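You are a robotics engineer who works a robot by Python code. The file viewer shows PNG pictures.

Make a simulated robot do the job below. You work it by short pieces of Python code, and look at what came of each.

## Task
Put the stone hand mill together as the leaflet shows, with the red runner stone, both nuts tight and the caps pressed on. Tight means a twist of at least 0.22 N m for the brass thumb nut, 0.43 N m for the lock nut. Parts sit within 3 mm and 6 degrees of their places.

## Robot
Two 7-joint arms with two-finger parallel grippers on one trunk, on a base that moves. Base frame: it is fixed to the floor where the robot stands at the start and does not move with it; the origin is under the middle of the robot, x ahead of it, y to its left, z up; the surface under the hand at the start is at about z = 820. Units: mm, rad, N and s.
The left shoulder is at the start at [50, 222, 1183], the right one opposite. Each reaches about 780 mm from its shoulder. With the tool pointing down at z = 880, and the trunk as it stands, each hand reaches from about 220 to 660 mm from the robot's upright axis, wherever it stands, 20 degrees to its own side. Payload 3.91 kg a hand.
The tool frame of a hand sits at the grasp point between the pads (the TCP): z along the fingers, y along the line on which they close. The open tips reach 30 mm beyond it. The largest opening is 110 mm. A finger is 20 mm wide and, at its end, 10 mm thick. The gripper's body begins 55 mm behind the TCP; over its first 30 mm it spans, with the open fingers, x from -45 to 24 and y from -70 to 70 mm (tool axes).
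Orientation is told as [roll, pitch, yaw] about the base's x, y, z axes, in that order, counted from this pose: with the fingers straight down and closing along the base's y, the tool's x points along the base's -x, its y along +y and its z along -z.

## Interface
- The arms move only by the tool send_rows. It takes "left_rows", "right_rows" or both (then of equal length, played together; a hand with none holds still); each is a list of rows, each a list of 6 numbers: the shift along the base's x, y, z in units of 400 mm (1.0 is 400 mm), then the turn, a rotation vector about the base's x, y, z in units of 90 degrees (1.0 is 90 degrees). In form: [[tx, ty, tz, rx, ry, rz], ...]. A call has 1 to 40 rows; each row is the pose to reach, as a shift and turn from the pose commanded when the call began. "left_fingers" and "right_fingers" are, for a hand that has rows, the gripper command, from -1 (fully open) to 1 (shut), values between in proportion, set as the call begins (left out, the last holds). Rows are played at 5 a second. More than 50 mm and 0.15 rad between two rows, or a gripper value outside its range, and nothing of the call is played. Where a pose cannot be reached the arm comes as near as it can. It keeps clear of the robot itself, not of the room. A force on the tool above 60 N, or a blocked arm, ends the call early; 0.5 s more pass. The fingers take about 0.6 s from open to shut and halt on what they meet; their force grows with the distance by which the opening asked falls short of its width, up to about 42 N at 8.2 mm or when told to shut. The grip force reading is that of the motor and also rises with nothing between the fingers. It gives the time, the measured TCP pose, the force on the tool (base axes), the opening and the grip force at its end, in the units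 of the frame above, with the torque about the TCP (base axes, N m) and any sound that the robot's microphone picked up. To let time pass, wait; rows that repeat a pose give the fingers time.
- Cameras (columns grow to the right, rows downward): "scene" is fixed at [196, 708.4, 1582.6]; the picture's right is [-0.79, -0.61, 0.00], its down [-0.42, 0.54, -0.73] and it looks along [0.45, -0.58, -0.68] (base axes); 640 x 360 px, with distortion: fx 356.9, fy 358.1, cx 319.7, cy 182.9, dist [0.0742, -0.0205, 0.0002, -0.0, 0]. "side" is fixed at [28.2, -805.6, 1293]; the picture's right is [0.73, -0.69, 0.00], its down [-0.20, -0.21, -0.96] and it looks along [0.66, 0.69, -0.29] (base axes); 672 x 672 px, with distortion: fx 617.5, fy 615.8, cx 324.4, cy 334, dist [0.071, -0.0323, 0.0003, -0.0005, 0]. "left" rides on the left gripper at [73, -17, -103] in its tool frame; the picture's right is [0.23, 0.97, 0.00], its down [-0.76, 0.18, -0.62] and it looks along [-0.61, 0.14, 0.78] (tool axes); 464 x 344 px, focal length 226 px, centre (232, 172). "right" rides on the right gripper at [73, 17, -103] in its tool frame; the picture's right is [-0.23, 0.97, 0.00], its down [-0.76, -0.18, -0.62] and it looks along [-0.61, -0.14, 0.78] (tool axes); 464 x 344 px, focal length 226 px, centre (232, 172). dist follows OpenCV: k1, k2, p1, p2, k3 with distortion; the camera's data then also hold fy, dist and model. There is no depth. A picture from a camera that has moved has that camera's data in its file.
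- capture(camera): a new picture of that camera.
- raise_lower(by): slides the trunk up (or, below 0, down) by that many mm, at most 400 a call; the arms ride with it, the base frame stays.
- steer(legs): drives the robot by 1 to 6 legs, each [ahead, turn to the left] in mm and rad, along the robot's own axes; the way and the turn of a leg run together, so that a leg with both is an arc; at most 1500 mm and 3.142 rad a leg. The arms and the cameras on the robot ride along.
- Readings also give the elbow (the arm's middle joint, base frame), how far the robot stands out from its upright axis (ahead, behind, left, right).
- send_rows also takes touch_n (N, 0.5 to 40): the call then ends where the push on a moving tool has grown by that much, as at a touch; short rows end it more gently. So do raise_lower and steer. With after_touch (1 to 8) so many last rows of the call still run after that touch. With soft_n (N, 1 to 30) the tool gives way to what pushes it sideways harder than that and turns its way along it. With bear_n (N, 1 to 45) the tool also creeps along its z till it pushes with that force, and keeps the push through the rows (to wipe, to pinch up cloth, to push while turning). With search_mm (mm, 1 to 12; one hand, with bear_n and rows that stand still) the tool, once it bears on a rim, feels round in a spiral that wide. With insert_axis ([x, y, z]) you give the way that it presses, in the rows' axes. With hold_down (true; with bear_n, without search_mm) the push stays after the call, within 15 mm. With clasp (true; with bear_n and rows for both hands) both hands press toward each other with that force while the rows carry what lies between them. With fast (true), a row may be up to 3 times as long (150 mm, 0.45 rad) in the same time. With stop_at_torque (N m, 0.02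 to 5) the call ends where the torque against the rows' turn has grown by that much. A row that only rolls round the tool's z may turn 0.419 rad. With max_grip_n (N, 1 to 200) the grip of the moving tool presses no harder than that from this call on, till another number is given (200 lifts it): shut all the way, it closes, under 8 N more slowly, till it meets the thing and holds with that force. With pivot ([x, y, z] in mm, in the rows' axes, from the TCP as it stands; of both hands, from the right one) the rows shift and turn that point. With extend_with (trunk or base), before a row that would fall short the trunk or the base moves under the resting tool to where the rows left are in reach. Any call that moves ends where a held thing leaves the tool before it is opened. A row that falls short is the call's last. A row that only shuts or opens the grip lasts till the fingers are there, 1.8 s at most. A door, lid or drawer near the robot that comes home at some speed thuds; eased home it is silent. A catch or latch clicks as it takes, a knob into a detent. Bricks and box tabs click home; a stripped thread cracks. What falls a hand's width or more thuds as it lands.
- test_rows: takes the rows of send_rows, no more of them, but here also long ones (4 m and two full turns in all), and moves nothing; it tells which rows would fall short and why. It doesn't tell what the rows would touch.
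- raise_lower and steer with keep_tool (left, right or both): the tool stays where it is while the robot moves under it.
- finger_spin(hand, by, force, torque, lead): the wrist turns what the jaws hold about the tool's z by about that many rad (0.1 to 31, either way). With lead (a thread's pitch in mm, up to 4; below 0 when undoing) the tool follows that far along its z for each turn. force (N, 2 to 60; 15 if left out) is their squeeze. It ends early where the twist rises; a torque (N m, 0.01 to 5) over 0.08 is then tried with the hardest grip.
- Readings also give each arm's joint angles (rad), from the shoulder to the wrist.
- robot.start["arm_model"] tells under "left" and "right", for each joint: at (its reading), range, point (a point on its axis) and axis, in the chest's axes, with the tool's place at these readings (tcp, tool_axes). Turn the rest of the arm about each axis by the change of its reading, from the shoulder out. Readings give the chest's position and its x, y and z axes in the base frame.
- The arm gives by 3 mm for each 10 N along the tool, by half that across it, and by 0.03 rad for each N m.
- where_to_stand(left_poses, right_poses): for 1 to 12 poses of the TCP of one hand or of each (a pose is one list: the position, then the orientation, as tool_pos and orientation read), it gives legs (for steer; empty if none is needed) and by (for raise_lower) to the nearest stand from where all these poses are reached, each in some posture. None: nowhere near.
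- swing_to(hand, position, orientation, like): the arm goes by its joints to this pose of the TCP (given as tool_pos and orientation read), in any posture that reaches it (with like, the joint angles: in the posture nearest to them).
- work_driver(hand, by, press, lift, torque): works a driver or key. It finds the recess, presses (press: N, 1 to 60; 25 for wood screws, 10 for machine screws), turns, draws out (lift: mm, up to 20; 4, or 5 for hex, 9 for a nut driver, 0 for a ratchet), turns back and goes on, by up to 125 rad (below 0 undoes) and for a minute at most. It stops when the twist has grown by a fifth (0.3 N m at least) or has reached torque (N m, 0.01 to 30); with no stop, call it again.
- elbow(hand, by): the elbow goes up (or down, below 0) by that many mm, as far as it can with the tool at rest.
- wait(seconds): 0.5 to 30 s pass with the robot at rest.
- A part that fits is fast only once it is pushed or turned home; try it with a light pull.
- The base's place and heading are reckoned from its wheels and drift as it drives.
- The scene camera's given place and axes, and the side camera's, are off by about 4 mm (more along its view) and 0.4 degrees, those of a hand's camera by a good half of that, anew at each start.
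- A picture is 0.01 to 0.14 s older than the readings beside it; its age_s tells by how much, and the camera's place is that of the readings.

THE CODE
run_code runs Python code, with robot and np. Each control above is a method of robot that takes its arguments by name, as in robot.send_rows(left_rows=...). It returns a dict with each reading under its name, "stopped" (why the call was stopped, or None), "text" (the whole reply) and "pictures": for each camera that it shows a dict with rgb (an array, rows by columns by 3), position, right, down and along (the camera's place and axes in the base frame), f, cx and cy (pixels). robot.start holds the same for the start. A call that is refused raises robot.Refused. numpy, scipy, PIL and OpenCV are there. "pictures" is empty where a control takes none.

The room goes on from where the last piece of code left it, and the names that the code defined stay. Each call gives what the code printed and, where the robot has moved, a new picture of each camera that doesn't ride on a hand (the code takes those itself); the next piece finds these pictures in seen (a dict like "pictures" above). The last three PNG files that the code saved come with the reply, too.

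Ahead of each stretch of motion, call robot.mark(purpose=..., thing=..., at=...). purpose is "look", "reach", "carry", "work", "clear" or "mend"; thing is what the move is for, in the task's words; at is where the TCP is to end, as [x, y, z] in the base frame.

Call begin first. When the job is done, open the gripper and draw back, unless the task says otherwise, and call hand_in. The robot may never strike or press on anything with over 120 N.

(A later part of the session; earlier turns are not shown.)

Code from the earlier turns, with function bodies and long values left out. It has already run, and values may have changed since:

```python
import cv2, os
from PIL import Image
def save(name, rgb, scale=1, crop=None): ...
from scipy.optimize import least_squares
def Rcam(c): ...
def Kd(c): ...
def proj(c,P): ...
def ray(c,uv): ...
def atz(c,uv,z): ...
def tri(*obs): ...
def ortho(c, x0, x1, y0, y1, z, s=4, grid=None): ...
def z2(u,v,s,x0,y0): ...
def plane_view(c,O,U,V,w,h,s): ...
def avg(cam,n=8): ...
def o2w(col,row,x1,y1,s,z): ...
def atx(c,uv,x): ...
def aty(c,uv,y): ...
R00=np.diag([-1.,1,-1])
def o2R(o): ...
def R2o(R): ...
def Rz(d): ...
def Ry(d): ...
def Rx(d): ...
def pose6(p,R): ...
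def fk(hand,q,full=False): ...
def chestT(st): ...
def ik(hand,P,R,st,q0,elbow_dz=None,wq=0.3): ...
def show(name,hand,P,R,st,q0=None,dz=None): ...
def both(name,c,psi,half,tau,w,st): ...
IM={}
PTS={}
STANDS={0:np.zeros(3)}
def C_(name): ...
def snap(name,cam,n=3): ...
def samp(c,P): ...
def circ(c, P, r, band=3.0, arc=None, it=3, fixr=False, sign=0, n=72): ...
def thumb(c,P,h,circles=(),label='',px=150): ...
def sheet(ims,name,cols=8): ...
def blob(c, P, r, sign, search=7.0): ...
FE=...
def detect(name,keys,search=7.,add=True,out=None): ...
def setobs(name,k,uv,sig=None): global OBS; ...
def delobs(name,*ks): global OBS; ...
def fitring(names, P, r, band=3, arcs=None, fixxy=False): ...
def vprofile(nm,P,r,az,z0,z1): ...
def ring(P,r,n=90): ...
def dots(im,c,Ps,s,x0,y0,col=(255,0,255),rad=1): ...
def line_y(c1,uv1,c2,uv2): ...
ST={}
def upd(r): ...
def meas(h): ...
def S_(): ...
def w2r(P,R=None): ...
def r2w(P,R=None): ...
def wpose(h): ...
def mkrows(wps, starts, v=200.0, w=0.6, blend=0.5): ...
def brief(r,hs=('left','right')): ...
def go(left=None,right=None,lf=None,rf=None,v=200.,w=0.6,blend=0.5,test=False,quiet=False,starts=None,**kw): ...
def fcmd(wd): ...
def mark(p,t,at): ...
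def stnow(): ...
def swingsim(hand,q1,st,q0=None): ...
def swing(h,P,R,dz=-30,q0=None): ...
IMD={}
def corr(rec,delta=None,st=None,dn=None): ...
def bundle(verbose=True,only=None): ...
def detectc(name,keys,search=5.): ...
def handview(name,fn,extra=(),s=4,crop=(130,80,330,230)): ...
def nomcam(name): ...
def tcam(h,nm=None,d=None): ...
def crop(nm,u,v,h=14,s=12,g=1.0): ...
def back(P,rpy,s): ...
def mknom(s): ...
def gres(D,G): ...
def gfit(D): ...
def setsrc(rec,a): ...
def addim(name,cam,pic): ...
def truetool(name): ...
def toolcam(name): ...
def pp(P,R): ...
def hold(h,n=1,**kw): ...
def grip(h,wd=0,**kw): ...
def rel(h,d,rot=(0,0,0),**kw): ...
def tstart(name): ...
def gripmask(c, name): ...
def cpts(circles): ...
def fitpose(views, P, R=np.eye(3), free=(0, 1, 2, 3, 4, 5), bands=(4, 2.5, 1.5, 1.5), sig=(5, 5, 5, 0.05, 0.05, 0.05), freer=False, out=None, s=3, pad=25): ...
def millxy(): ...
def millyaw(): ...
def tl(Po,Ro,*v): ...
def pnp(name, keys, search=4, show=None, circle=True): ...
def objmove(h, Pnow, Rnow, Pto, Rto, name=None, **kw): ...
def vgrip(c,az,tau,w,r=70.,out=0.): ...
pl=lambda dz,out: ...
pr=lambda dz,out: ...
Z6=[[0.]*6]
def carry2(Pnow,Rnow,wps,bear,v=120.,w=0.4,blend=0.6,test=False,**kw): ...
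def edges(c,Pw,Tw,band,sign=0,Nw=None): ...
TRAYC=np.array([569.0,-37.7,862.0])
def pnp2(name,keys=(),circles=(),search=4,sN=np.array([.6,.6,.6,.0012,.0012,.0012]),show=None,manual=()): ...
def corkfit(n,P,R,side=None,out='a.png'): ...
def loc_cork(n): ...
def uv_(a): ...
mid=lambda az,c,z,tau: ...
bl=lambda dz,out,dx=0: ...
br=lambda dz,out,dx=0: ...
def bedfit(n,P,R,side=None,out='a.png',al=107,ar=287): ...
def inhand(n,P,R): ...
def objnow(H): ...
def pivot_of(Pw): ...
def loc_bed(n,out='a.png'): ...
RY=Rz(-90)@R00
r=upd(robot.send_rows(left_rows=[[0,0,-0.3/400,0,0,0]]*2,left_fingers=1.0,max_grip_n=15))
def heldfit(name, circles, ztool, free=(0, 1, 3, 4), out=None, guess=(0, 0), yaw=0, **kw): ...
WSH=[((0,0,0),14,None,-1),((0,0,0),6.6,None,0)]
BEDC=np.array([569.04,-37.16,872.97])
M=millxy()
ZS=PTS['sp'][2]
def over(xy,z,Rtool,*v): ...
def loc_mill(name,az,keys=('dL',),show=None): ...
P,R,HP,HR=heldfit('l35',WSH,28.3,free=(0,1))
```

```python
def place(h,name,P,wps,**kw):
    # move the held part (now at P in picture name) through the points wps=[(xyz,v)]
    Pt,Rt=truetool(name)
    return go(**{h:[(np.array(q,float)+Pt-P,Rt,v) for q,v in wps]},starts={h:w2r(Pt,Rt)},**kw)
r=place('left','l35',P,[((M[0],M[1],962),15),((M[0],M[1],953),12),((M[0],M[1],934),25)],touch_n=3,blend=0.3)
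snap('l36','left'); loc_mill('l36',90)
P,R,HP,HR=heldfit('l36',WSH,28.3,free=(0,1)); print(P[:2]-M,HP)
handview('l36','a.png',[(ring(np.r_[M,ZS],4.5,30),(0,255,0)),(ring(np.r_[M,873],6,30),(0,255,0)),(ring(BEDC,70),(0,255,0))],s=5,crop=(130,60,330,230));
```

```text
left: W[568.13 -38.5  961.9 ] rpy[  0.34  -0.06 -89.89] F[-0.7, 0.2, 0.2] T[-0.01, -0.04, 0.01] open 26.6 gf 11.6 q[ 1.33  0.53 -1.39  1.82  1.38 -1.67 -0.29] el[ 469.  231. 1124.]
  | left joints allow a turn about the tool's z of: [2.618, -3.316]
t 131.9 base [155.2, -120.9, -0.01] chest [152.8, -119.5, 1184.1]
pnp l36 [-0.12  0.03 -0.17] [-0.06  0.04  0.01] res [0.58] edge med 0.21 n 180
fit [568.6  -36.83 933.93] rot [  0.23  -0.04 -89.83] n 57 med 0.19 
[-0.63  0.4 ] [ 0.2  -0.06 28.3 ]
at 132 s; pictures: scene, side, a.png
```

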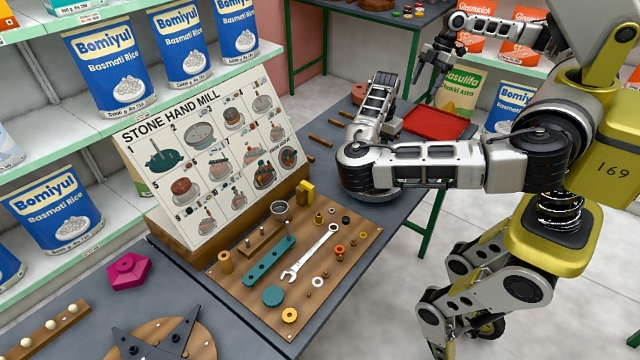

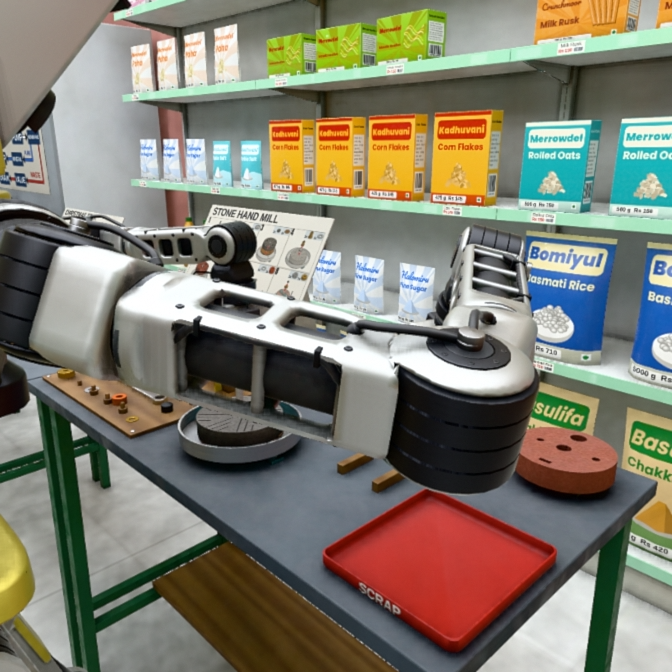

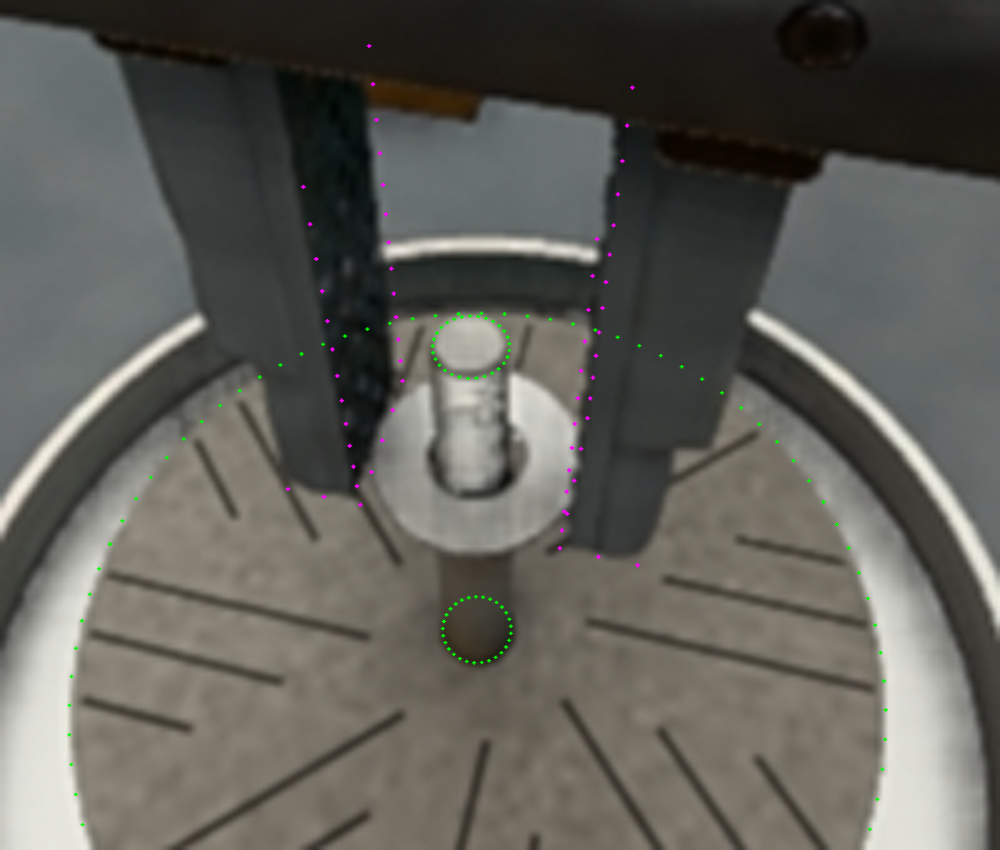

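```python
r=place('left','l36',P,[((M[0],M[1],930),12),((M[0],M[1],920),10),((M[0],M[1],888),25),((M[0],M[1],879),9)],touch_n=4,blend=0.3)
snap('l37','left'); print(pp(*truetool('l37')))
handview('l37','a.png',[(ring(np.r_[M,873],6,30),(0,255,0)),(ring(BEDC,70),(0,255,0))],s=5,crop=(130,60,330,230));
```

```text
left: W[568.53 -37.8  908.2 ] rpy[  0.34  -0.06 -89.89] F[0.4, 0.7, 0.0] T[0.03, -0.01, 0.02] open 26.6 gf 12.1 q[ 1.26  0.53 -1.48  1.78  1.3  -1.56 -0.31] el[ 460.  235. 1103.]
  | left joints allow a turn about the tool's z of: [2.618, -3.491]
t 136.2 base [155.2, -120.9, -0.01] chest [154.1, -120.1, 1182.0]
[568.83 -36.77 907.64] rpy [  0.32  -0.06 -89.92]
at 136 s; pictures: scene, side, a.png
```

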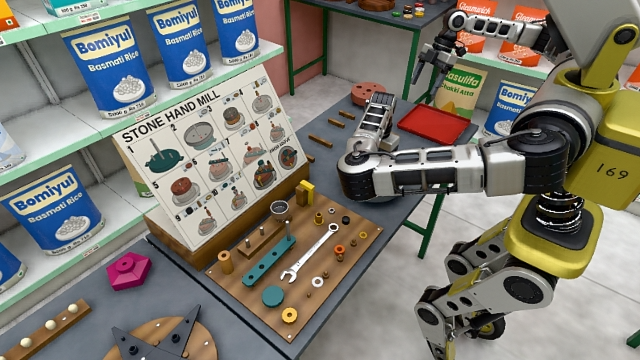

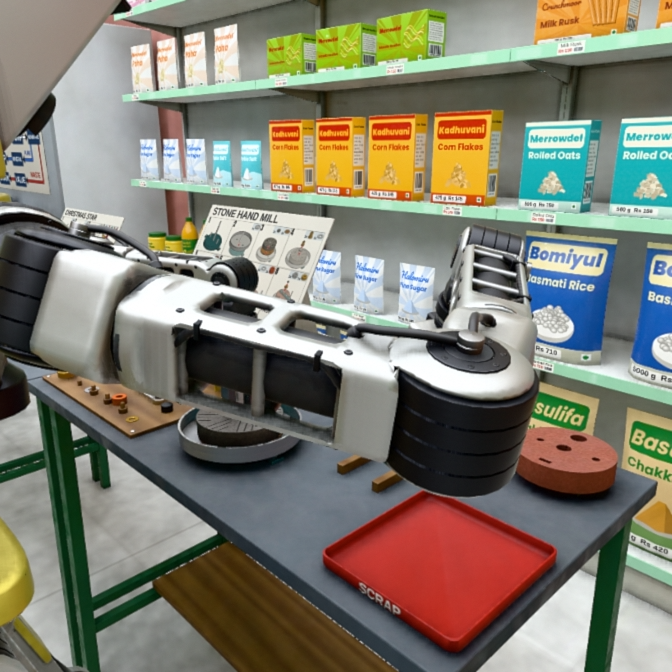

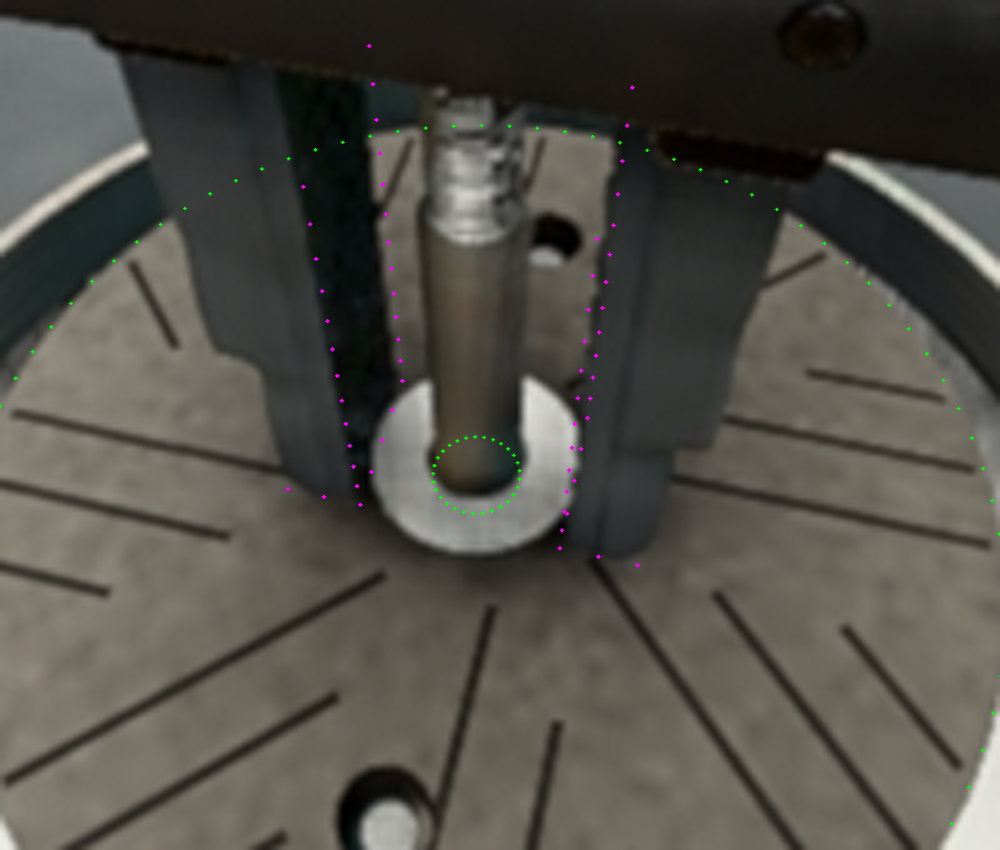

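```python
mark('clear','steel washer',(M[0],M[1],1000))
grip('left',33)
BU=PTS['bush'].copy(); Pl,Rl=wpose('left')
rel('left',(0,0,40),v=120,blend=0.3,quiet=True); snap('l38','left')
mark('reach','brass bush',(BU[0],BU[1],868))
go(left=[((M[0],M[1],1010),RY),((585,90,1005),RY),((BU[0],BU[1],950),RY),((BU[0],BU[1],897),RY,110)])
snap('l39','left')
print(fitpose([('l38',[((0,0,0),14,(-20,200),-1)])],np.r_[M,875],free=(0,1,2),bands=(2,1.5,1))[0])
pnp2('l39',['bush','nut','orange','post'],show='b.png')
BU=fitpose([('l39',[((0,0,0),8.7,None,0),((0,0,0),6.3,None,1),((0,0,-26),14,(0,180),0)])],PTS['bush'],free=(0,1),freer=True,bands=(2,1.5,1),out='c.png')[0]
Image.fromarray(np.hstack([handview('l38',None,s=4,crop=(140,50,320,200)),handview('l39',None,s=4,crop=(140,50,320,200))])).save('a.png')
```

```text
left: W[568.53 -37.8  908.1 ] rpy[  0.34  -0.06 -89.89] F[0.1, 0.0, -0.5] T[0.0, 0.04, 0.0] open 32.4 gf 0.1 q[ 1.26  0.53 -1.48  1.78  1.3  -1.56 -0.31] el[ 460.  235. 1103.]
  | left_mean force: [-0.01, 0.04, 0.01]
  | right_mean force: [-0.05, 0.05, -0.19]
  | left joints allow a turn about the tool's z of: [2.618, -3.491]
t 136.8 base [155.2, -120.9, -0.01] chest [154.1, -120.1, 1182.0]
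left: W[598.23 191.18 896.4 ] rpy[ -0.06   0.06 -90.06] F[-0.2, -0.3, 0.4] T[-0.01, 0.0, 0.0] open 32.4 gf 0.1 q[ 1.21  1.05 -1.41  1.7   1.38 -1.44 -0.92] el[ 360.  348. 1123.]
  | left joints allow a turn about the tool's z of: [2.094, -3.84]
t 140.9 base [155.2, -120.9, -0.01] chest [154.1, -120.2, 1181.6]
fit [569.36 -37.31 874.19] rot [0. 0. 0.] n 22 med 0.03 
[569.36 -37.31 874.19]
code9:57: RuntimeWarning: invalid value encountered in scalar divide
  di=0.5*(f[i-1,j]-f[i+1,j])/(f[i-1,j]-2*f[i,j]+f[i+1,j]); dj=0.5*(f[i,j-1]-f[i,j+1])/(f[i,j-1]-2*f[i,j]+f[i,j+1])
Traceback (most recent call last):
  File "code63", line 10, in <module>
    pnp2('l39',['bush','nut','orange','post'],show='b.png')
    ~~~~^^^^^^^^^^^^^^^^^^^^^^^^^^^^^^^^^^^^^^^^^^^^^^^^^^^
  File "code38", line 9, in pnp2
    uv.append(proj(c,Q)); Pw.append(PTS[k]); ims.append(thumb(c,Q,max(12,FE[k][1]*2),[(Q,rr)],'%s %s %.1f'%(name,k,2*rr),130))
                                                        ~~~~~^^^^^^^^^^^^^^^^^^^^^^^^^^^^^^^^^^^^^^^^^^^^^^^^^^^^^^^^^^^^^^^^
  File "code9", line 40, in thumb
    im=ortho(c,P[0]-h,P[0]+h,P[1]-h,P[1]+h,P[2],px/(2*h))[:px,:px].copy(); s=px/(2*h)
       ~~~~~^^^^^^^^^^^^^^^^^^^^^^^^^^^^^^^^^^^^^^^^^^^^^
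  File "code3", line 36, in ortho
    xs=np.arange(x1,x0,-1/s); ys=np.arange(y1,y0,-1/s)
ValueError: arange: cannot compute length
at 141 s; pictures: scene, side
```

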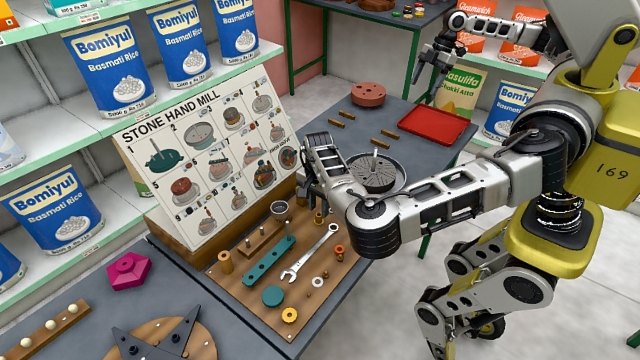

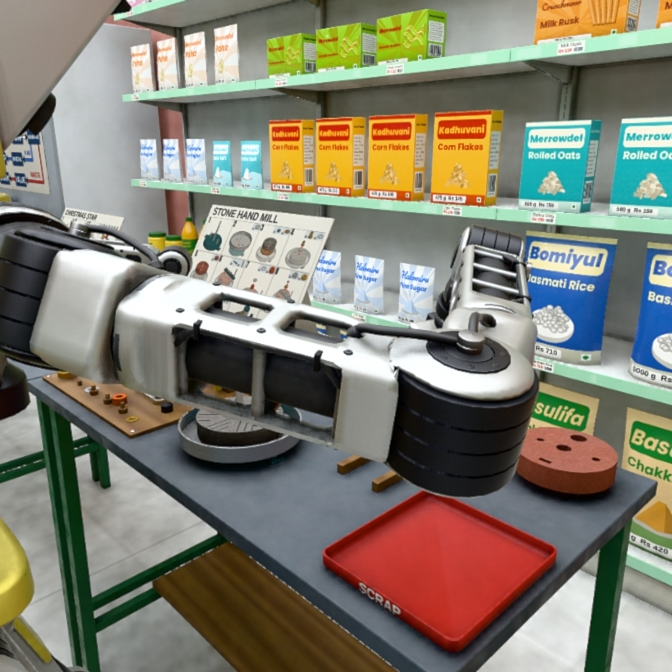

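```python
def visible(name,keys,mg=10):
    c=C_(name); m=gripmask(c,name); m=cv2.dilate(m,np.ones((2*mg+1,2*mg+1),np.uint8)); H,W=m.shape; out=[]
    for k in keys:
        if (PTS[k]-c['position'])@c['along']<30: continue
        u,v=proj(c,PTS[k]).round().astype(int)
        if mg<u<W-mg and mg<v<H-mg and m[v,u]==0: out.append(k)
    return out
ks=visible('l39',['bush','nut','orange','post','wC','s1']); print(ks)
pnp2('l39',ks,show='b.png')
BU=fitpose([('l39',[((0,0,0),8.7,None,0),((0,0,0),6.3,None,1),((0,0,-26),14,(0,180),0)])],PTS['bush'],free=(0,1),freer=True,bands=(2,1.5,1),out='c.png')[0]
Image.fromarray(np.hstack([handview('l38',None,s=4,crop=(140,50,320,200)),handview('l39',None,s=4,crop=(140,50,320,200))])).save('a.png')
```

```text
['bush', 'wC', 's1']
pnp l39 [ 0.4  -0.16  0.32] [ 0.   -0.01 -0.05] res [0.16 1.29 0.38] 
fit [599.1  191.23 855.92] rot [0. 0. 0.] n 90 med 0.05 radii [ 8.37  6.14 13.73]
at 141 s; pictures: b.png, c.png, a.png
```

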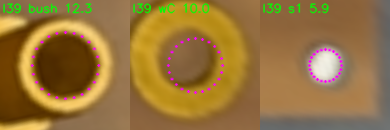

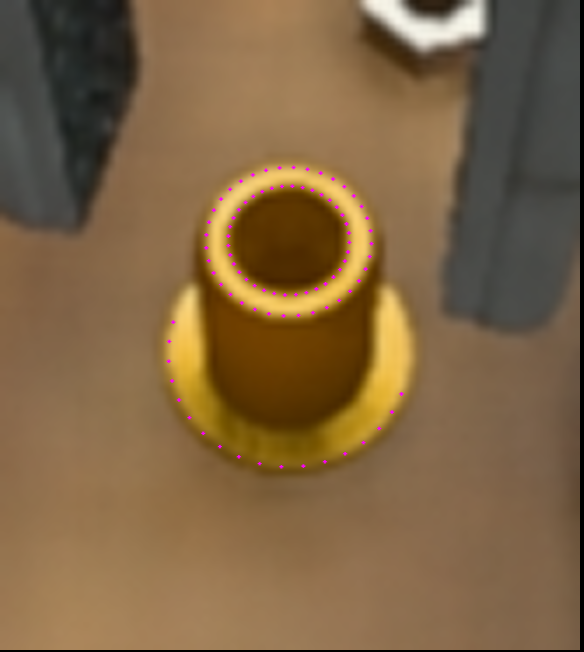

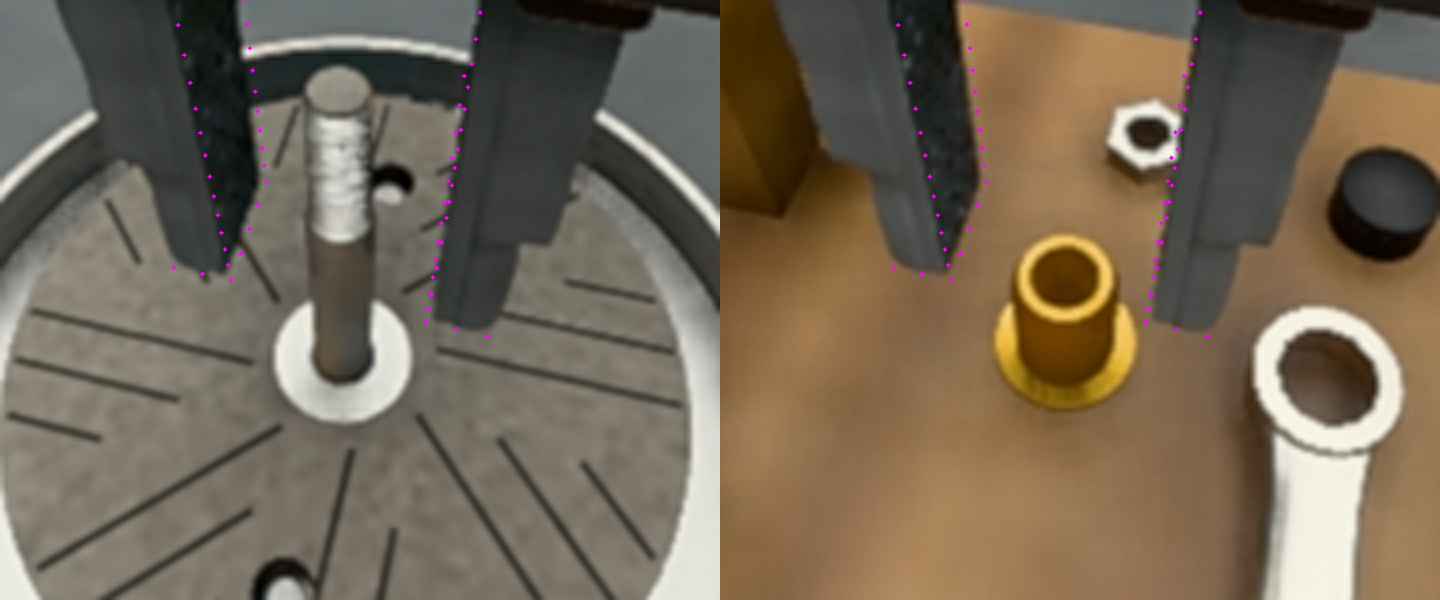

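```python
go(left=[((BU[0],BU[1],868),RY)],v=60,starts=tstart('l39'),blend=0.3)
r=upd(robot.send_rows(left_rows=Z6,left_fingers=1.0,max_grip_n=15)); brief(r,['left'])
snap('l40','left'); Pt,Rt=truetool('l40'); ZT=Pt[2]-BU[2]; print(ZT)
BSH=[((0,0,0),8.4,None,-1),((0,0,0),6.15,None,1),((0,0,-26),13.75,(-60,60),0)]
def heldfit(name,circles,ztool,free=(0,1,3,4),out=None,guess=(0,0),yaw=0,**kw):
    # body frame: z up, x along the tool's x (toward the camera)
    Pt,Rt=truetool(name); R0=Rt@np.diag([1.,-1,-1])@Rz(yaw)
    P,R=fitpose([(name,circles)],Pt+Rt@np.array([guess[0],guess[1],ztool]),R0,free=free,out=out,bands=(3,2,1.2,1.2),sig=(3,3,1,.02,.02,.05),**kw)
    return P,R,Rt.T@(P-Pt),Rt.T@R
P,R,HP,HR=heldfit('l40',BSH,ZT,free=(0,1)); print(HP)
mark('carry','brass bush',(M[0],M[1],915))
go(left=[over((BU[0],BU[1]-3),930,RY),over((580,50),1012,RY),over(M,1010,RY),over(M,ZS+28+7,RY,50)],v=200,starts=tstart('l40'))
snap('l41','left'); loc_mill('l41',90)
P,R,HP,HR=heldfit('l41',BSH,ZT,out='c.png'); print(P[:2]-M,(P+R@[0,0,-28])[:2]-M,HP)
handview('l41','a.png',[(ring(np.r_[M,ZS],4.5,30),(0,255,0)),(ring(np.r_[M,874.5],14,30),(0,255,0)),(ring(BEDC,70),(0,255,0))],s=5,crop=(130,30,330,200));
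```

```text
left: W[598.73 191.08 868.4 ] rpy[ -0.06   0.06 -89.95] F[0.8, 0.2, -0.5] T[0.02, 0.01, -0.01] open 32.4 gf 0.1 q[ 1.16  1.03 -1.42  1.66  1.34 -1.38 -0.92] el[ 364.  348. 1119.]
  | left joints allow a turn about the tool's z of: [2.094, -4.014]
t 142.0 base [155.2, -120.9, -0.01] chest [154.1, -120.1, 1181.7]
left: W[598.63 191.08 868.3 ] rpy[ -0.06   0.06 -90.06] F[1.1, -0.9, 0.2] T[0.03, -0.02, 0.01] open 19.3 gf 12.6 q[ 1.16  1.03 -1.42  1.66  1.34 -1.38 -0.92] el[ 365.  348. 1116.]
  | left_mean force: [-0.06, 0.05, 0.09]
  | right_mean force: [0.05, 0.07, -0.05]
  | left joints allow a turn about the tool's z of: [2.094, -4.014]
t 143.6 base [155.2, -120.9, -0.01] chest [154.1, -120.1, 1181.7]
11.869104110766443
fit [599.2  191.31 855.92] rot [ 0.06 -0.11 89.98] n 65 med 0.10 
[-0.48 -0.12 11.87]
left: W[ 566.64  -36.3  1005.6 ] rpy[  0.06  -0.17 -89.89] F[0.2, 0.0, -0.1] T[0.0, 0.02, 0.01] open 19.3 gf 12.3 q[ 1.42  0.52 -1.35  1.83  1.48 -1.74 -0.28] el[ 469.  234. 1149.]
  | left joints allow a turn about the tool's z of: [2.618, -3.316]
t 146.5 base [155.2, -120.9, -0.01] chest [153.3, -119.1, 1182.2]
pnp l41 [0.99 0.71 0.4 ] [ 0.01 -0.01 -0.01] res [0.4] edge med 0.24 n 180
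fit [568.85 -37.7  993.72] rot [ 0.25 -1.85 90.11] n 65 med 0.15 
[-0.38 -0.47] [-0.51  0.43] [-0.53 -0.13 11.87]
at 147 s; pictures: scene, side, c.png, a.png
```

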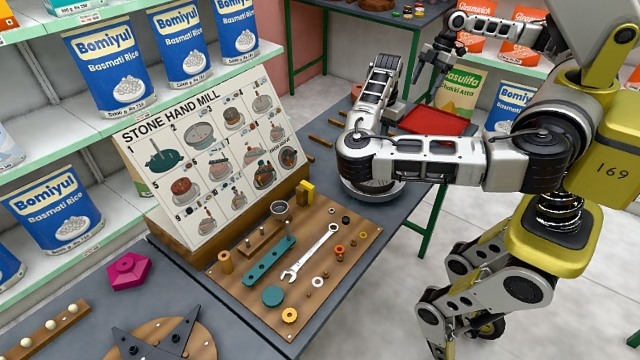

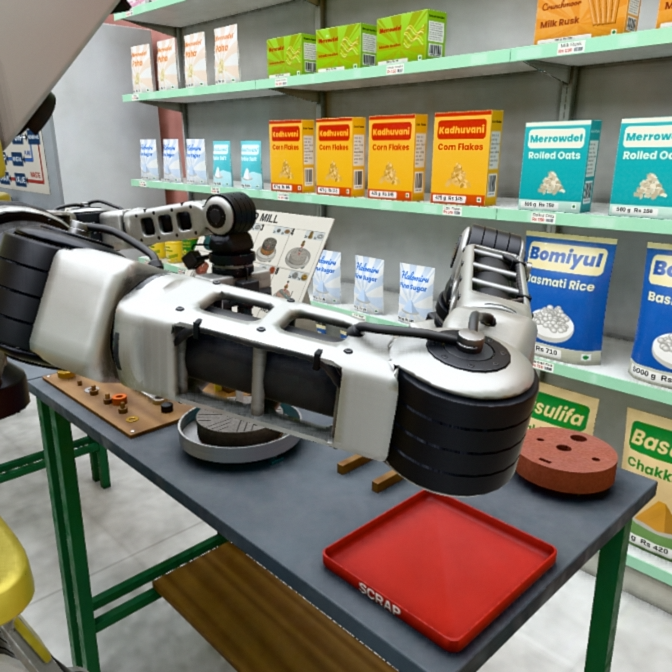

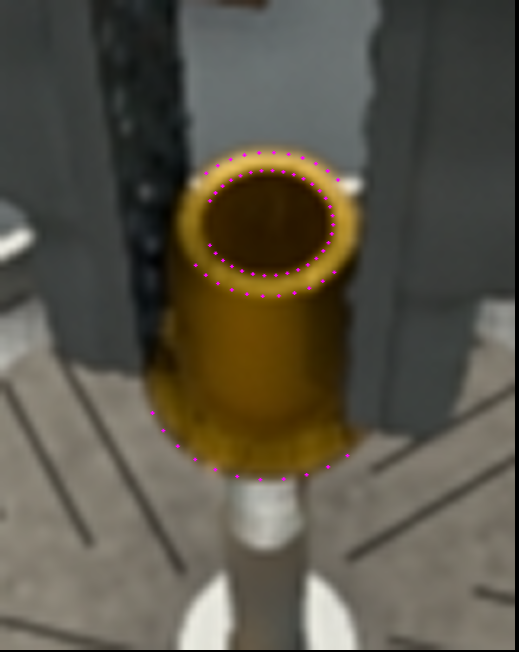

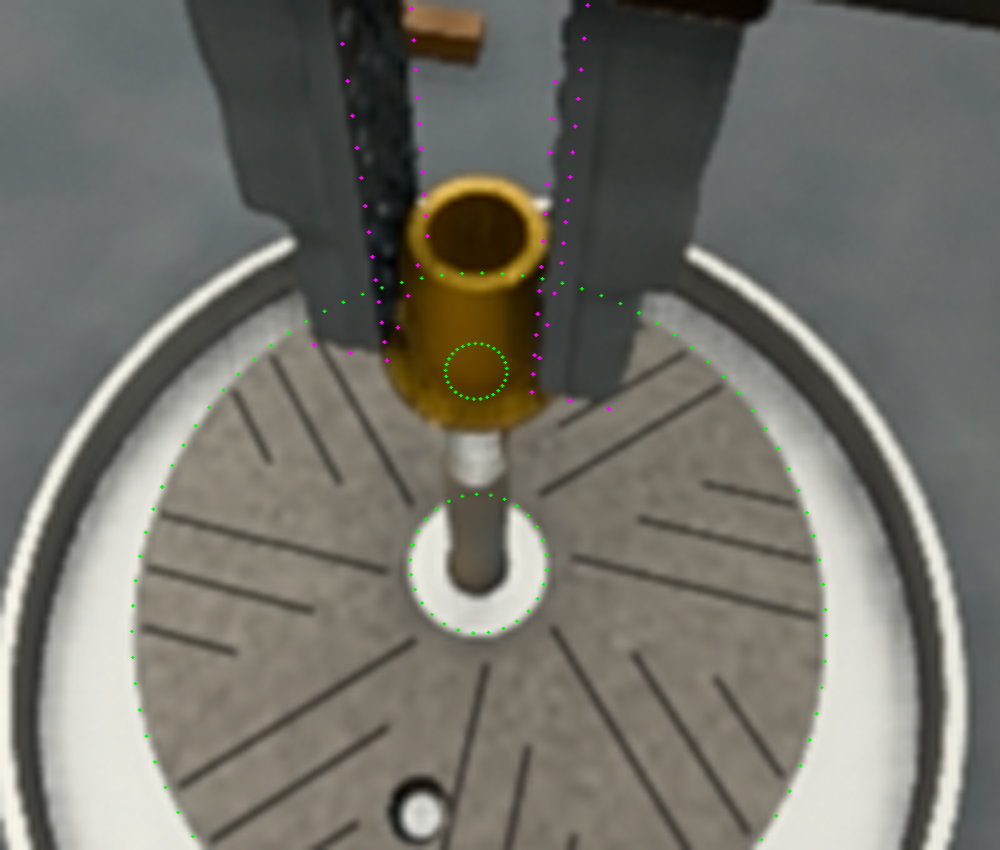

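```python
P,R,HP,HR=heldfit('l41',BSH[:2],ZT,free=(0,1))
r=place('left','l41',P,[((M[0],M[1],989),12),((M[0],M[1],981),10),((M[0],M[1],957),25),((M[0],M[1],946),10),((M[0],M[1],908),25),((M[0],M[1],901),6)],touch_n=6,blend=0.3)
snap('l42','left'); print(pp(*truetool('l42')),truetool('l42')[0][2]-ZT)
handview('l42','a.png',[(ring(np.r_[M,874.5],14,30),(0,255,0)),(ring(BEDC,70),(0,255,0))],s=5,crop=(130,60,330,230));
```

```text
fit [568.86 -37.73 993.72] rot [-0.11  0.19 90.11] n 54 med 0.09 
left: W[568.64 -36.5  914.1 ] rpy[  0.17  -0.17 -90.01] F[-0.1, 0.7, 4.4] T[0.02, 0.04, 0.01] open 19.3 gf 12.2 q[ 1.26  0.53 -1.45  1.79  1.3  -1.59 -0.32] el[ 460.  232. 1105.]
  | left joints allow a turn about the tool's z of: [2.618, -3.491]
t 153.1 base [155.2, -120.9, -0.01] chest [152.9, -119.1, 1182.3]
[569.17 -36.15 913.97] rpy [  0.14  -0.16 -89.97] 902.0983797918022
at 153 s; pictures: scene, side, a.png
```

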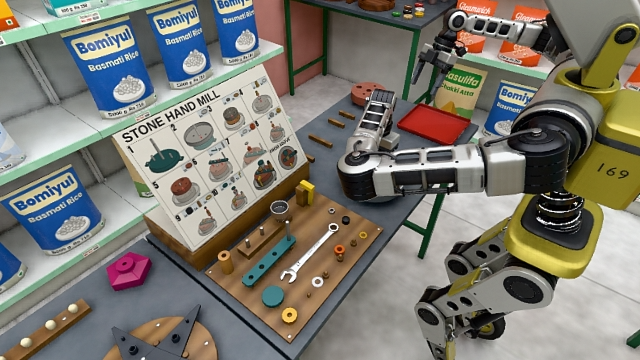

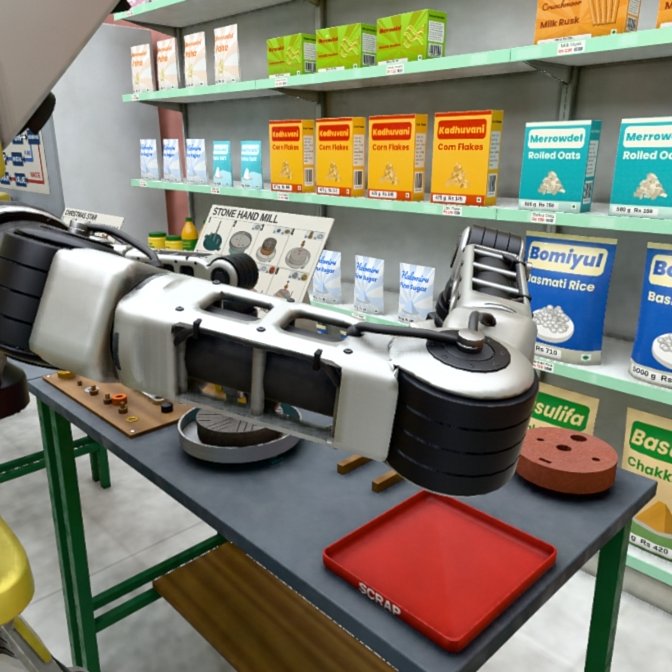

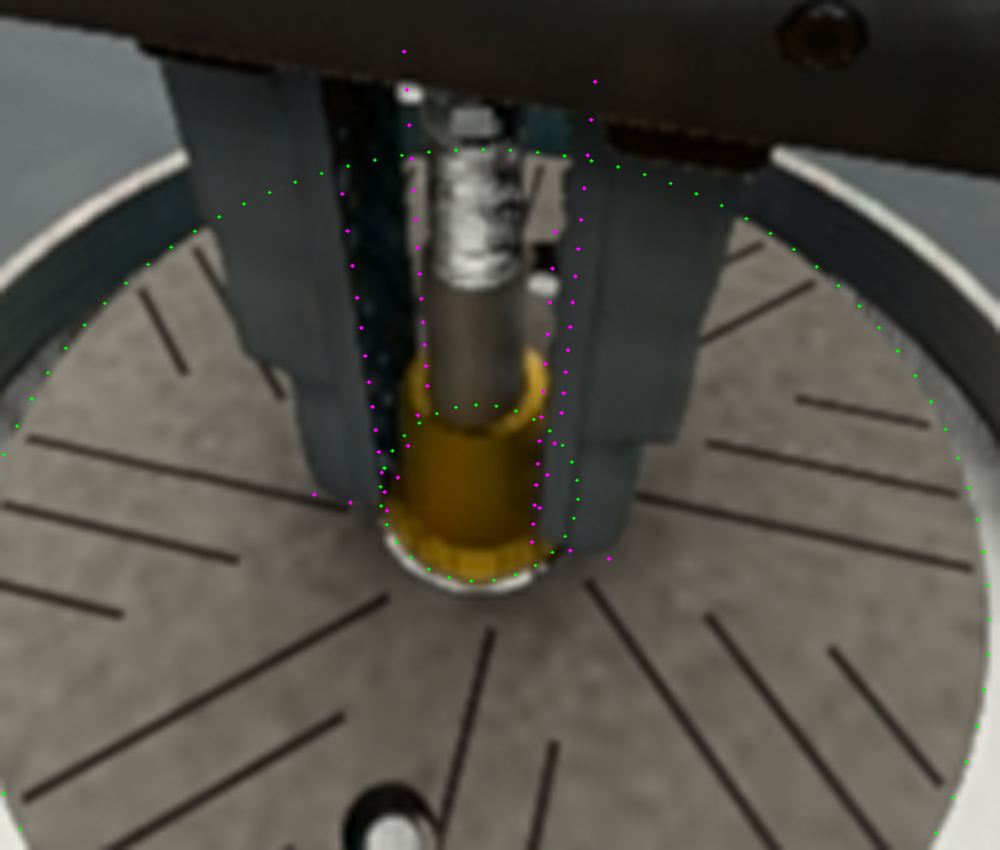

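```python
c=C_('sc0')
print('wheel R',[atz(c,(455,303),z).round(0) for z in(80,110)],'wheel L',[atz(c,(405,352),z).round(0) for z in(150,200)],'knees',[atz(c,(412,248),z).round(0) for z in(400,500)],[atz(c,(381,288),z).round(0) for z in(400,500)])
RC=PTS['run_c'].copy(); print(RC,PTS['run_L'],PTS['run_R'],PTS['run_f'])
PSI=-25; HALF=77; TAU=25; WR=76
rl=lambda dz,out: vgrip((RC[0],RC[1],RC[2]-12+dz),180+PSI-HALF,TAU,WR,out=out); rr=lambda dz,out: vgrip((RC[0],RC[1],RC[2]-12+dz),180+PSI+HALF,TAU,WR,out=out)
E=(278,-192,-27,1182)
for dz,out in((0,-14),(0,4),(70,15)):
    show('run','left',*rl(dz,out),E,np.array(ST['left_joint angles']),dz=-70); show('run','right',*rr(dz,out),E,np.array(ST['right_joint angles']),dz=-70)
def basew():
    x,y,hd=ST['robot x, y, heading']; P,R=r2w((x,y,0),Rz(np.degrees(hd))); return P[0],P[1],np.degrees(np.arctan2(R[1,0],R[0,0]))
def asif(pose,E):
    b=basew(); Q=Rz(b[2]-E[2]); return Q@(pose[0]-[E[0],E[1],0])+[b[0],b[1],0],Q@pose[1]
print(basew(),pp(*asif(rl(70,15),E)),pp(*asif(rr(70,15),E)))
print(robot.where_to_stand(left_poses=[pose6(*w2r(*rl(0,0)))],right_poses=[pose6(*w2r(*rr(0,0)))])['text'])
Pl,Rl=wpose('left'); Pr,Rr=wpose('right')
a=asif(rl(70,15),E); b=asif(rr(70,15),E)
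L=[(Pl+[0,0,95],Rl),((660,-35,1005),Rz(-82)@Ry(-12)@R00),a]; Rw=[(Pr,Rr),((690,-290,990),Rz(78)@Ry(-24)@R00),b]
go(left=L,right=Rw,test=True)
```

```text
wheel R [array([ 220., -318.,   80.]), array([ 220., -298.,  110.])] wheel L [array([292.,  43., 150.]), array([289.,  66., 200.])] knees [array([ 441., -222.,  400.]), array([ 421., -143.,  500.])] [array([449.,  11., 400.]), array([428.,  70., 500.])]
[ 843.42 -451.51  868.39] [ 843.61 -416.11  868.4 ] [ 843.16 -498.    868.39] [ 888.7  -452.2   868.41]
run         left   q=[ 1.32  0.31 -1.54  0.83  1.76 -1.08 -0.89] err=0.0 0.0 elbow=[ 706.  -82. 1110.]
run         right  q=[ 1.32  0.13 -1.53  0.63  1.79 -1.11 -0.98] err=0.0 0.0 elbow=[ 471. -560. 1110.]
run         left   q=[ 1.31  0.36 -1.54  0.88  1.76 -1.08 -0.9 ] err=0.0 0.0 elbow=[ 709.  -64. 1110.]
run         right  q=[ 1.32  0.2  -1.54  0.71  1.79 -1.1  -0.97] err=0.0 0.0 elbow=[ 460. -577. 1110.]
run         left   q=[ 1.29  0.42 -1.23  1.02  1.54 -1.31 -0.8 ] err=0.0 0.0 elbow=[ 712.  -46. 1112.]
run         right  q=[ 1.3   0.27 -1.2   0.88  1.51 -1.33 -0.85] err=0.0 0.0 elbow=[ 447. -595. 1112.]
(np.float64(151.9974411399269), np.float64(-122.07141350497307), np.float64(-0.7975268883756821)) [750.66 -13.41 948.99] rpy [  0.  -25.  -75.8] [ 754.53 -198.    948.99] rpy [  0.  -25.   78.2]
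legs: [[0.0, -0.211], [1073.8, 0.0], [0.0, -0.051]]
by: 0.0
12 rows: every row is in reach
at 153 s; pictures: scene, side
```

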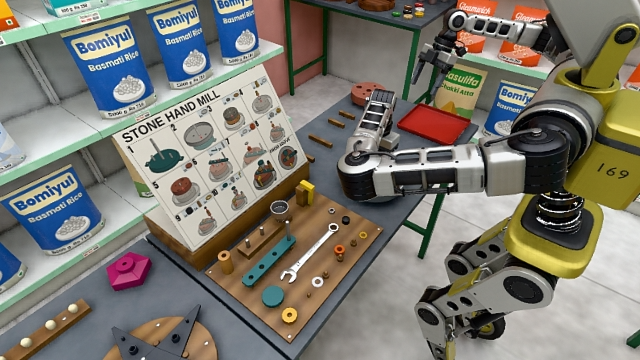

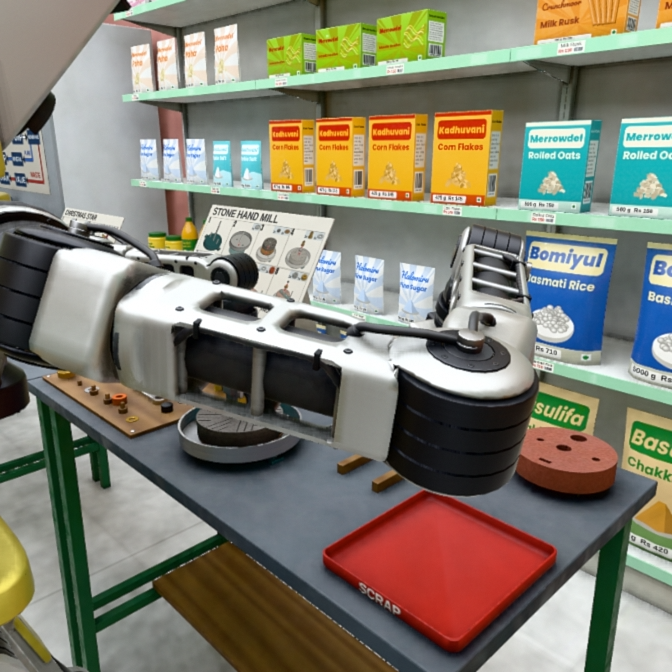

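```python
save('a.png',IM['sc31']['rgb'],5,(400,170,640,360)); save('b.png',IM['sd23']['rgb'],4,(0,400,260,672))
print(STANDS)
```

```text
{0: array([0., 0., 0.]), 1: array([-3.17, -1.46, -0.  ]), 2: array([-5.58, -3.87, -0.  ]), 3: array([-2.88, -2.79, -0.  ])}
at 153 s; pictures: a.png, b.png
```

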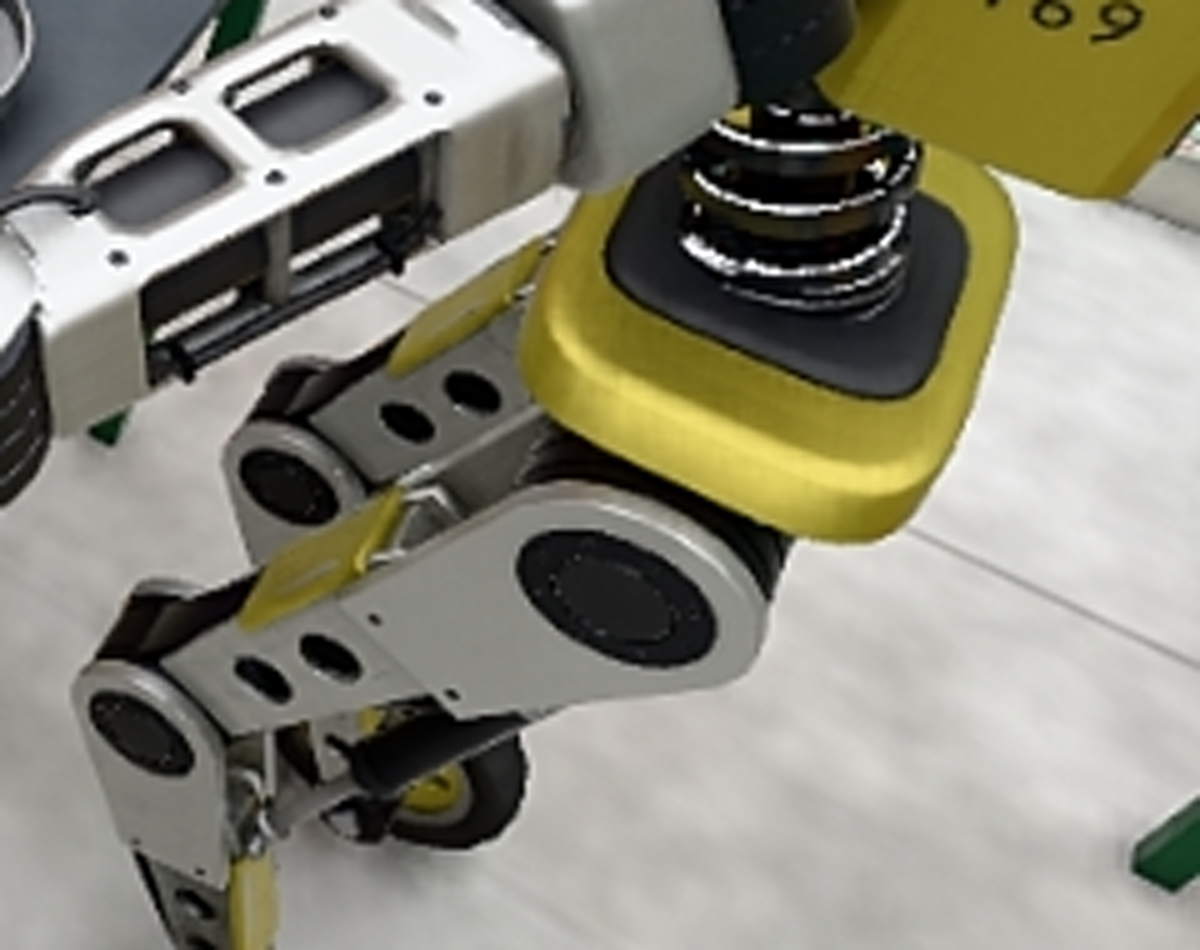

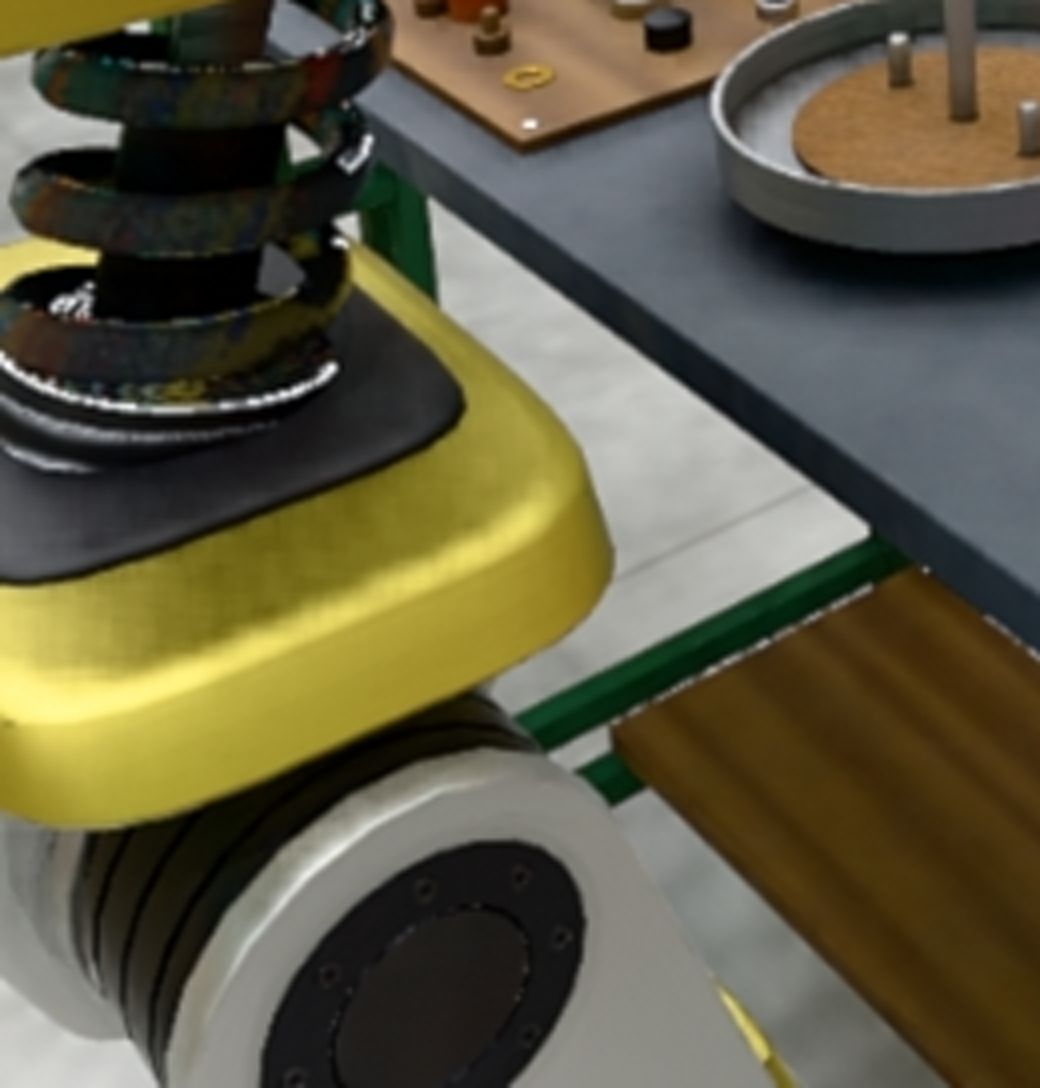

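```python
def sym(uvs,uvd,name):
    # left-side point in the scene picture (stand 3) = mirrored right-side point in the side picture (stand 2)
    def f(p): return np.r_[proj(C_('sc31'),Rz(-0.8)@p+[152,-122,0])-uvs,proj(C_('sd23'),Rz(-0.5)@(p*[1,-1,1])+[274,-124,0])-uvd]
    s=least_squares(f,[0,130,800.]); print(name,s.x.round(0),s.fun.round(1)); return s.x
hip=sym(z2(618,597,5,400,170),z2(432,995,4,0,400),'hip')
cor=sym(z2(545,408,5,400,170),z2(590,615,4,0,400),'pelvis front corner')
sym(z2(845,540,5,400,170),z2(70,825,4,0,400),'pelvis rear corner')
sym(z2(612,265,5,400,170),z2(463,408,4,0,400),'black plate corner')
c=C_('sc31')
for nm,p in(('thigh top edge',(400,545)),('hip top',(570,485)),('knee',(140,732)),('knee front',(75,690))):
    print(nm,Rz(0.8)@(aty(c,z2(*p,5,400,170),-122+hip[1])-[152,-122,0]))
```

```text
hip [-53. 176. 820.] [ 0.2 -0.2  0.1  0.1]
pelvis front corner [  8. 146. 879.] [ 0. -0.  0.  0.]
pelvis rear corner [-114.  132.  878.] [ 1.  -0.9  0.4  0.4]
black plate corner [ 12.  68. 904.] [-0.9  0.8 -0.4 -0.4]
thigh top edge [ 33.19 176.59 774.83]
hip top [-14.25 175.93 871.83]
knee [110.7  177.67 483.94]
knee front [155.54 178.3  484.28]
at 153 s; pictures: none, as the robot has not moved
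```

```python
def arc(s,th): return np.array([s,0.]) if abs(th)<1e-6 else s/th*np.array([np.sin(th),1-np.cos(th)])
def simlegs(legs,b=None):
    x,y,h=b or basew(); p=np.array([x,y]); h=np.radians(h)
    for s,th in legs:
        for k in range(4):
            p=p+np.array([[np.cos(h),-np.sin(h)],[np.sin(h),np.cos(h)]])@arc(s/4,th/4); h+=th/4
            if s: print('   ',p.round(0),round(np.degrees(h),1),'hip x',round(p[0]+30*np.cos(h)+180*abs(np.sin(h))))
    return p,np.degrees(h)
PSI=-23.5; E=(272,-200,-23.,1182)
b=basew(); d=np.array(E[:2])-b[:2]; ch=np.arctan2(d[1],d[0]); th2=2*(np.radians(E[2])-ch); th1=np.radians(E[2]-b[2])-th2
LEGS=[[0.,float(th1)],[float(np.linalg.norm(d)*(th2/2)/np.sin(th2/2)),float(th2)]]; print(LEGS,simlegs(LEGS))
mark('clear','brass bush',(M[0],M[1],1010))
grip('left',40)
Pl,Rl=wpose('left'); Pr,Rr=wpose('right'); a=asif(rl(70,15),E); b=asif(rr(70,15),E)
mark('reach','red runner stone',rl(0,0)[0])
L=[(Pl+[0,0,110],Rl),((660,-35,1010),Rz(-82)@Ry(-12)@R00),a]; Rw=[(Pr,Rr),((690,-290,990),Rz(78)@Ry(-24)@R00),b]
go(left=L,right=Rw,lf=fcmd(WR),rf=fcmd(WR),max_grip_n=200)
r=upd(robot.steer(legs=LEGS)); CUR=4; STANDS[4]=STANDS[3].copy(); brief(r); print(basew())
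snap('l43','left'); snap('r43','right'); snap('sd43','side')
save('b.png',np.hstack([np.rot90(IM['l43']['rgb'],2),np.rot90(IM['r43']['rgb'],2)]).copy(),1.6)
```

```text
[ 179. -145.] -38.0 hip x 314
    [ 209. -166.] -33.0 hip x 332
    [ 240. -185.] -28.0 hip x 351
    [ 272. -200.] -23.0 hip x 370
[[0.0, -0.7365488220489318], [143.81449598764792, 0.349042564165577]] (array([ 272., -200.]), np.float64(-22.99999999999999))
left: W[568.64 -36.5  914.1 ] rpy[  0.06  -0.17 -90.01] F[0.1, -0.4, 0.6] T[-0.01, -0.03, 0.03] open 40.0 gf 0.1 q[ 1.26  0.53 -1.45  1.79  1.3  -1.59 -0.32] el[ 462.  232. 1102.]
  | left_mean force: [-0.03, 0.23, -0.02]
  | right_mean force: [0.15, -0.05, -0.13]
  | left joints allow a turn about the tool's z of: [2.618, -3.491]
t 154.1 base [155.2, -120.9, -0.01] chest [153.2, -119.1, 1182.2]
left: W[756.8  -45.14 946.6 ] rpy[  0.17 -24.98 -78.38] F[0.0, -0.3, -0.3] T[-0.02, 0.0, 0.0] open 75.7 gf 0.0 q[ 1.3   0.3  -1.19  0.9   1.5  -1.33 -0.85] el[ 489.  172. 1107.]
right: W[ 752.77 -231.83  949.8 ] rpy[ -0.   -24.75  75.81] F[0.5, -0.6, 1.2] T[0.01, -0.03, -0.01] open 76.0 gf 0.1 q[ 1.29  0.35 -1.18  0.93  1.5  -1.35 -0.85] el[ 478. -429. 1107.]
  | left joints allow a turn about the tool's z of: [2.094, -3.84]
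  | right joints allow a turn about the tool's z of: [3.84, -2.094]
t 157.0 base [155.1, -120.9, -0.01] chest [153.2, -119.1, 1181.8]
STOPPED: stopped in leg 2: the robot was blocked (the scanner: something stands in the base's way); the commanded pose is now the measured one
left: W[ 853.89 -355.12  947.2 ] rpy[  -0.06  -24.92 -100.84] F[0.1, -0.7, 0.0] T[-0.02, -0.01, -0.02] open 75.7 gf 0.0 q[ 1.3   0.3  -1.19  0.9   1.5  -1.33 -0.85] el[ 688.  -51. 1110.]
right: W[ 780.32 -527.04  949.4 ] rpy[ -0.11 -24.75  53.46] F[-0.4, 0.5, -0.2] T[0.03, -0.01, -0.05] open 76.0 gf 0.0 q[ 1.29  0.35 -1.18  0.93  1.5  -1.35 -0.85] el[ 450. -604. 1108.]
  | stops so far: 1
  | stopped in leg 2: the robot was blocked (the scanner: something stands in the base's way); the commanded pose is now the measured one
t 164.6 base [269.0, -192.5, -0.398] chest [270.2, -191.6, 1181.8]
(np.float64(265.5159336904005), np.float64(-194.11689808983843), np.float64(-23.028289339451625))
at 165 s; pictures: scene, side, b.png
```

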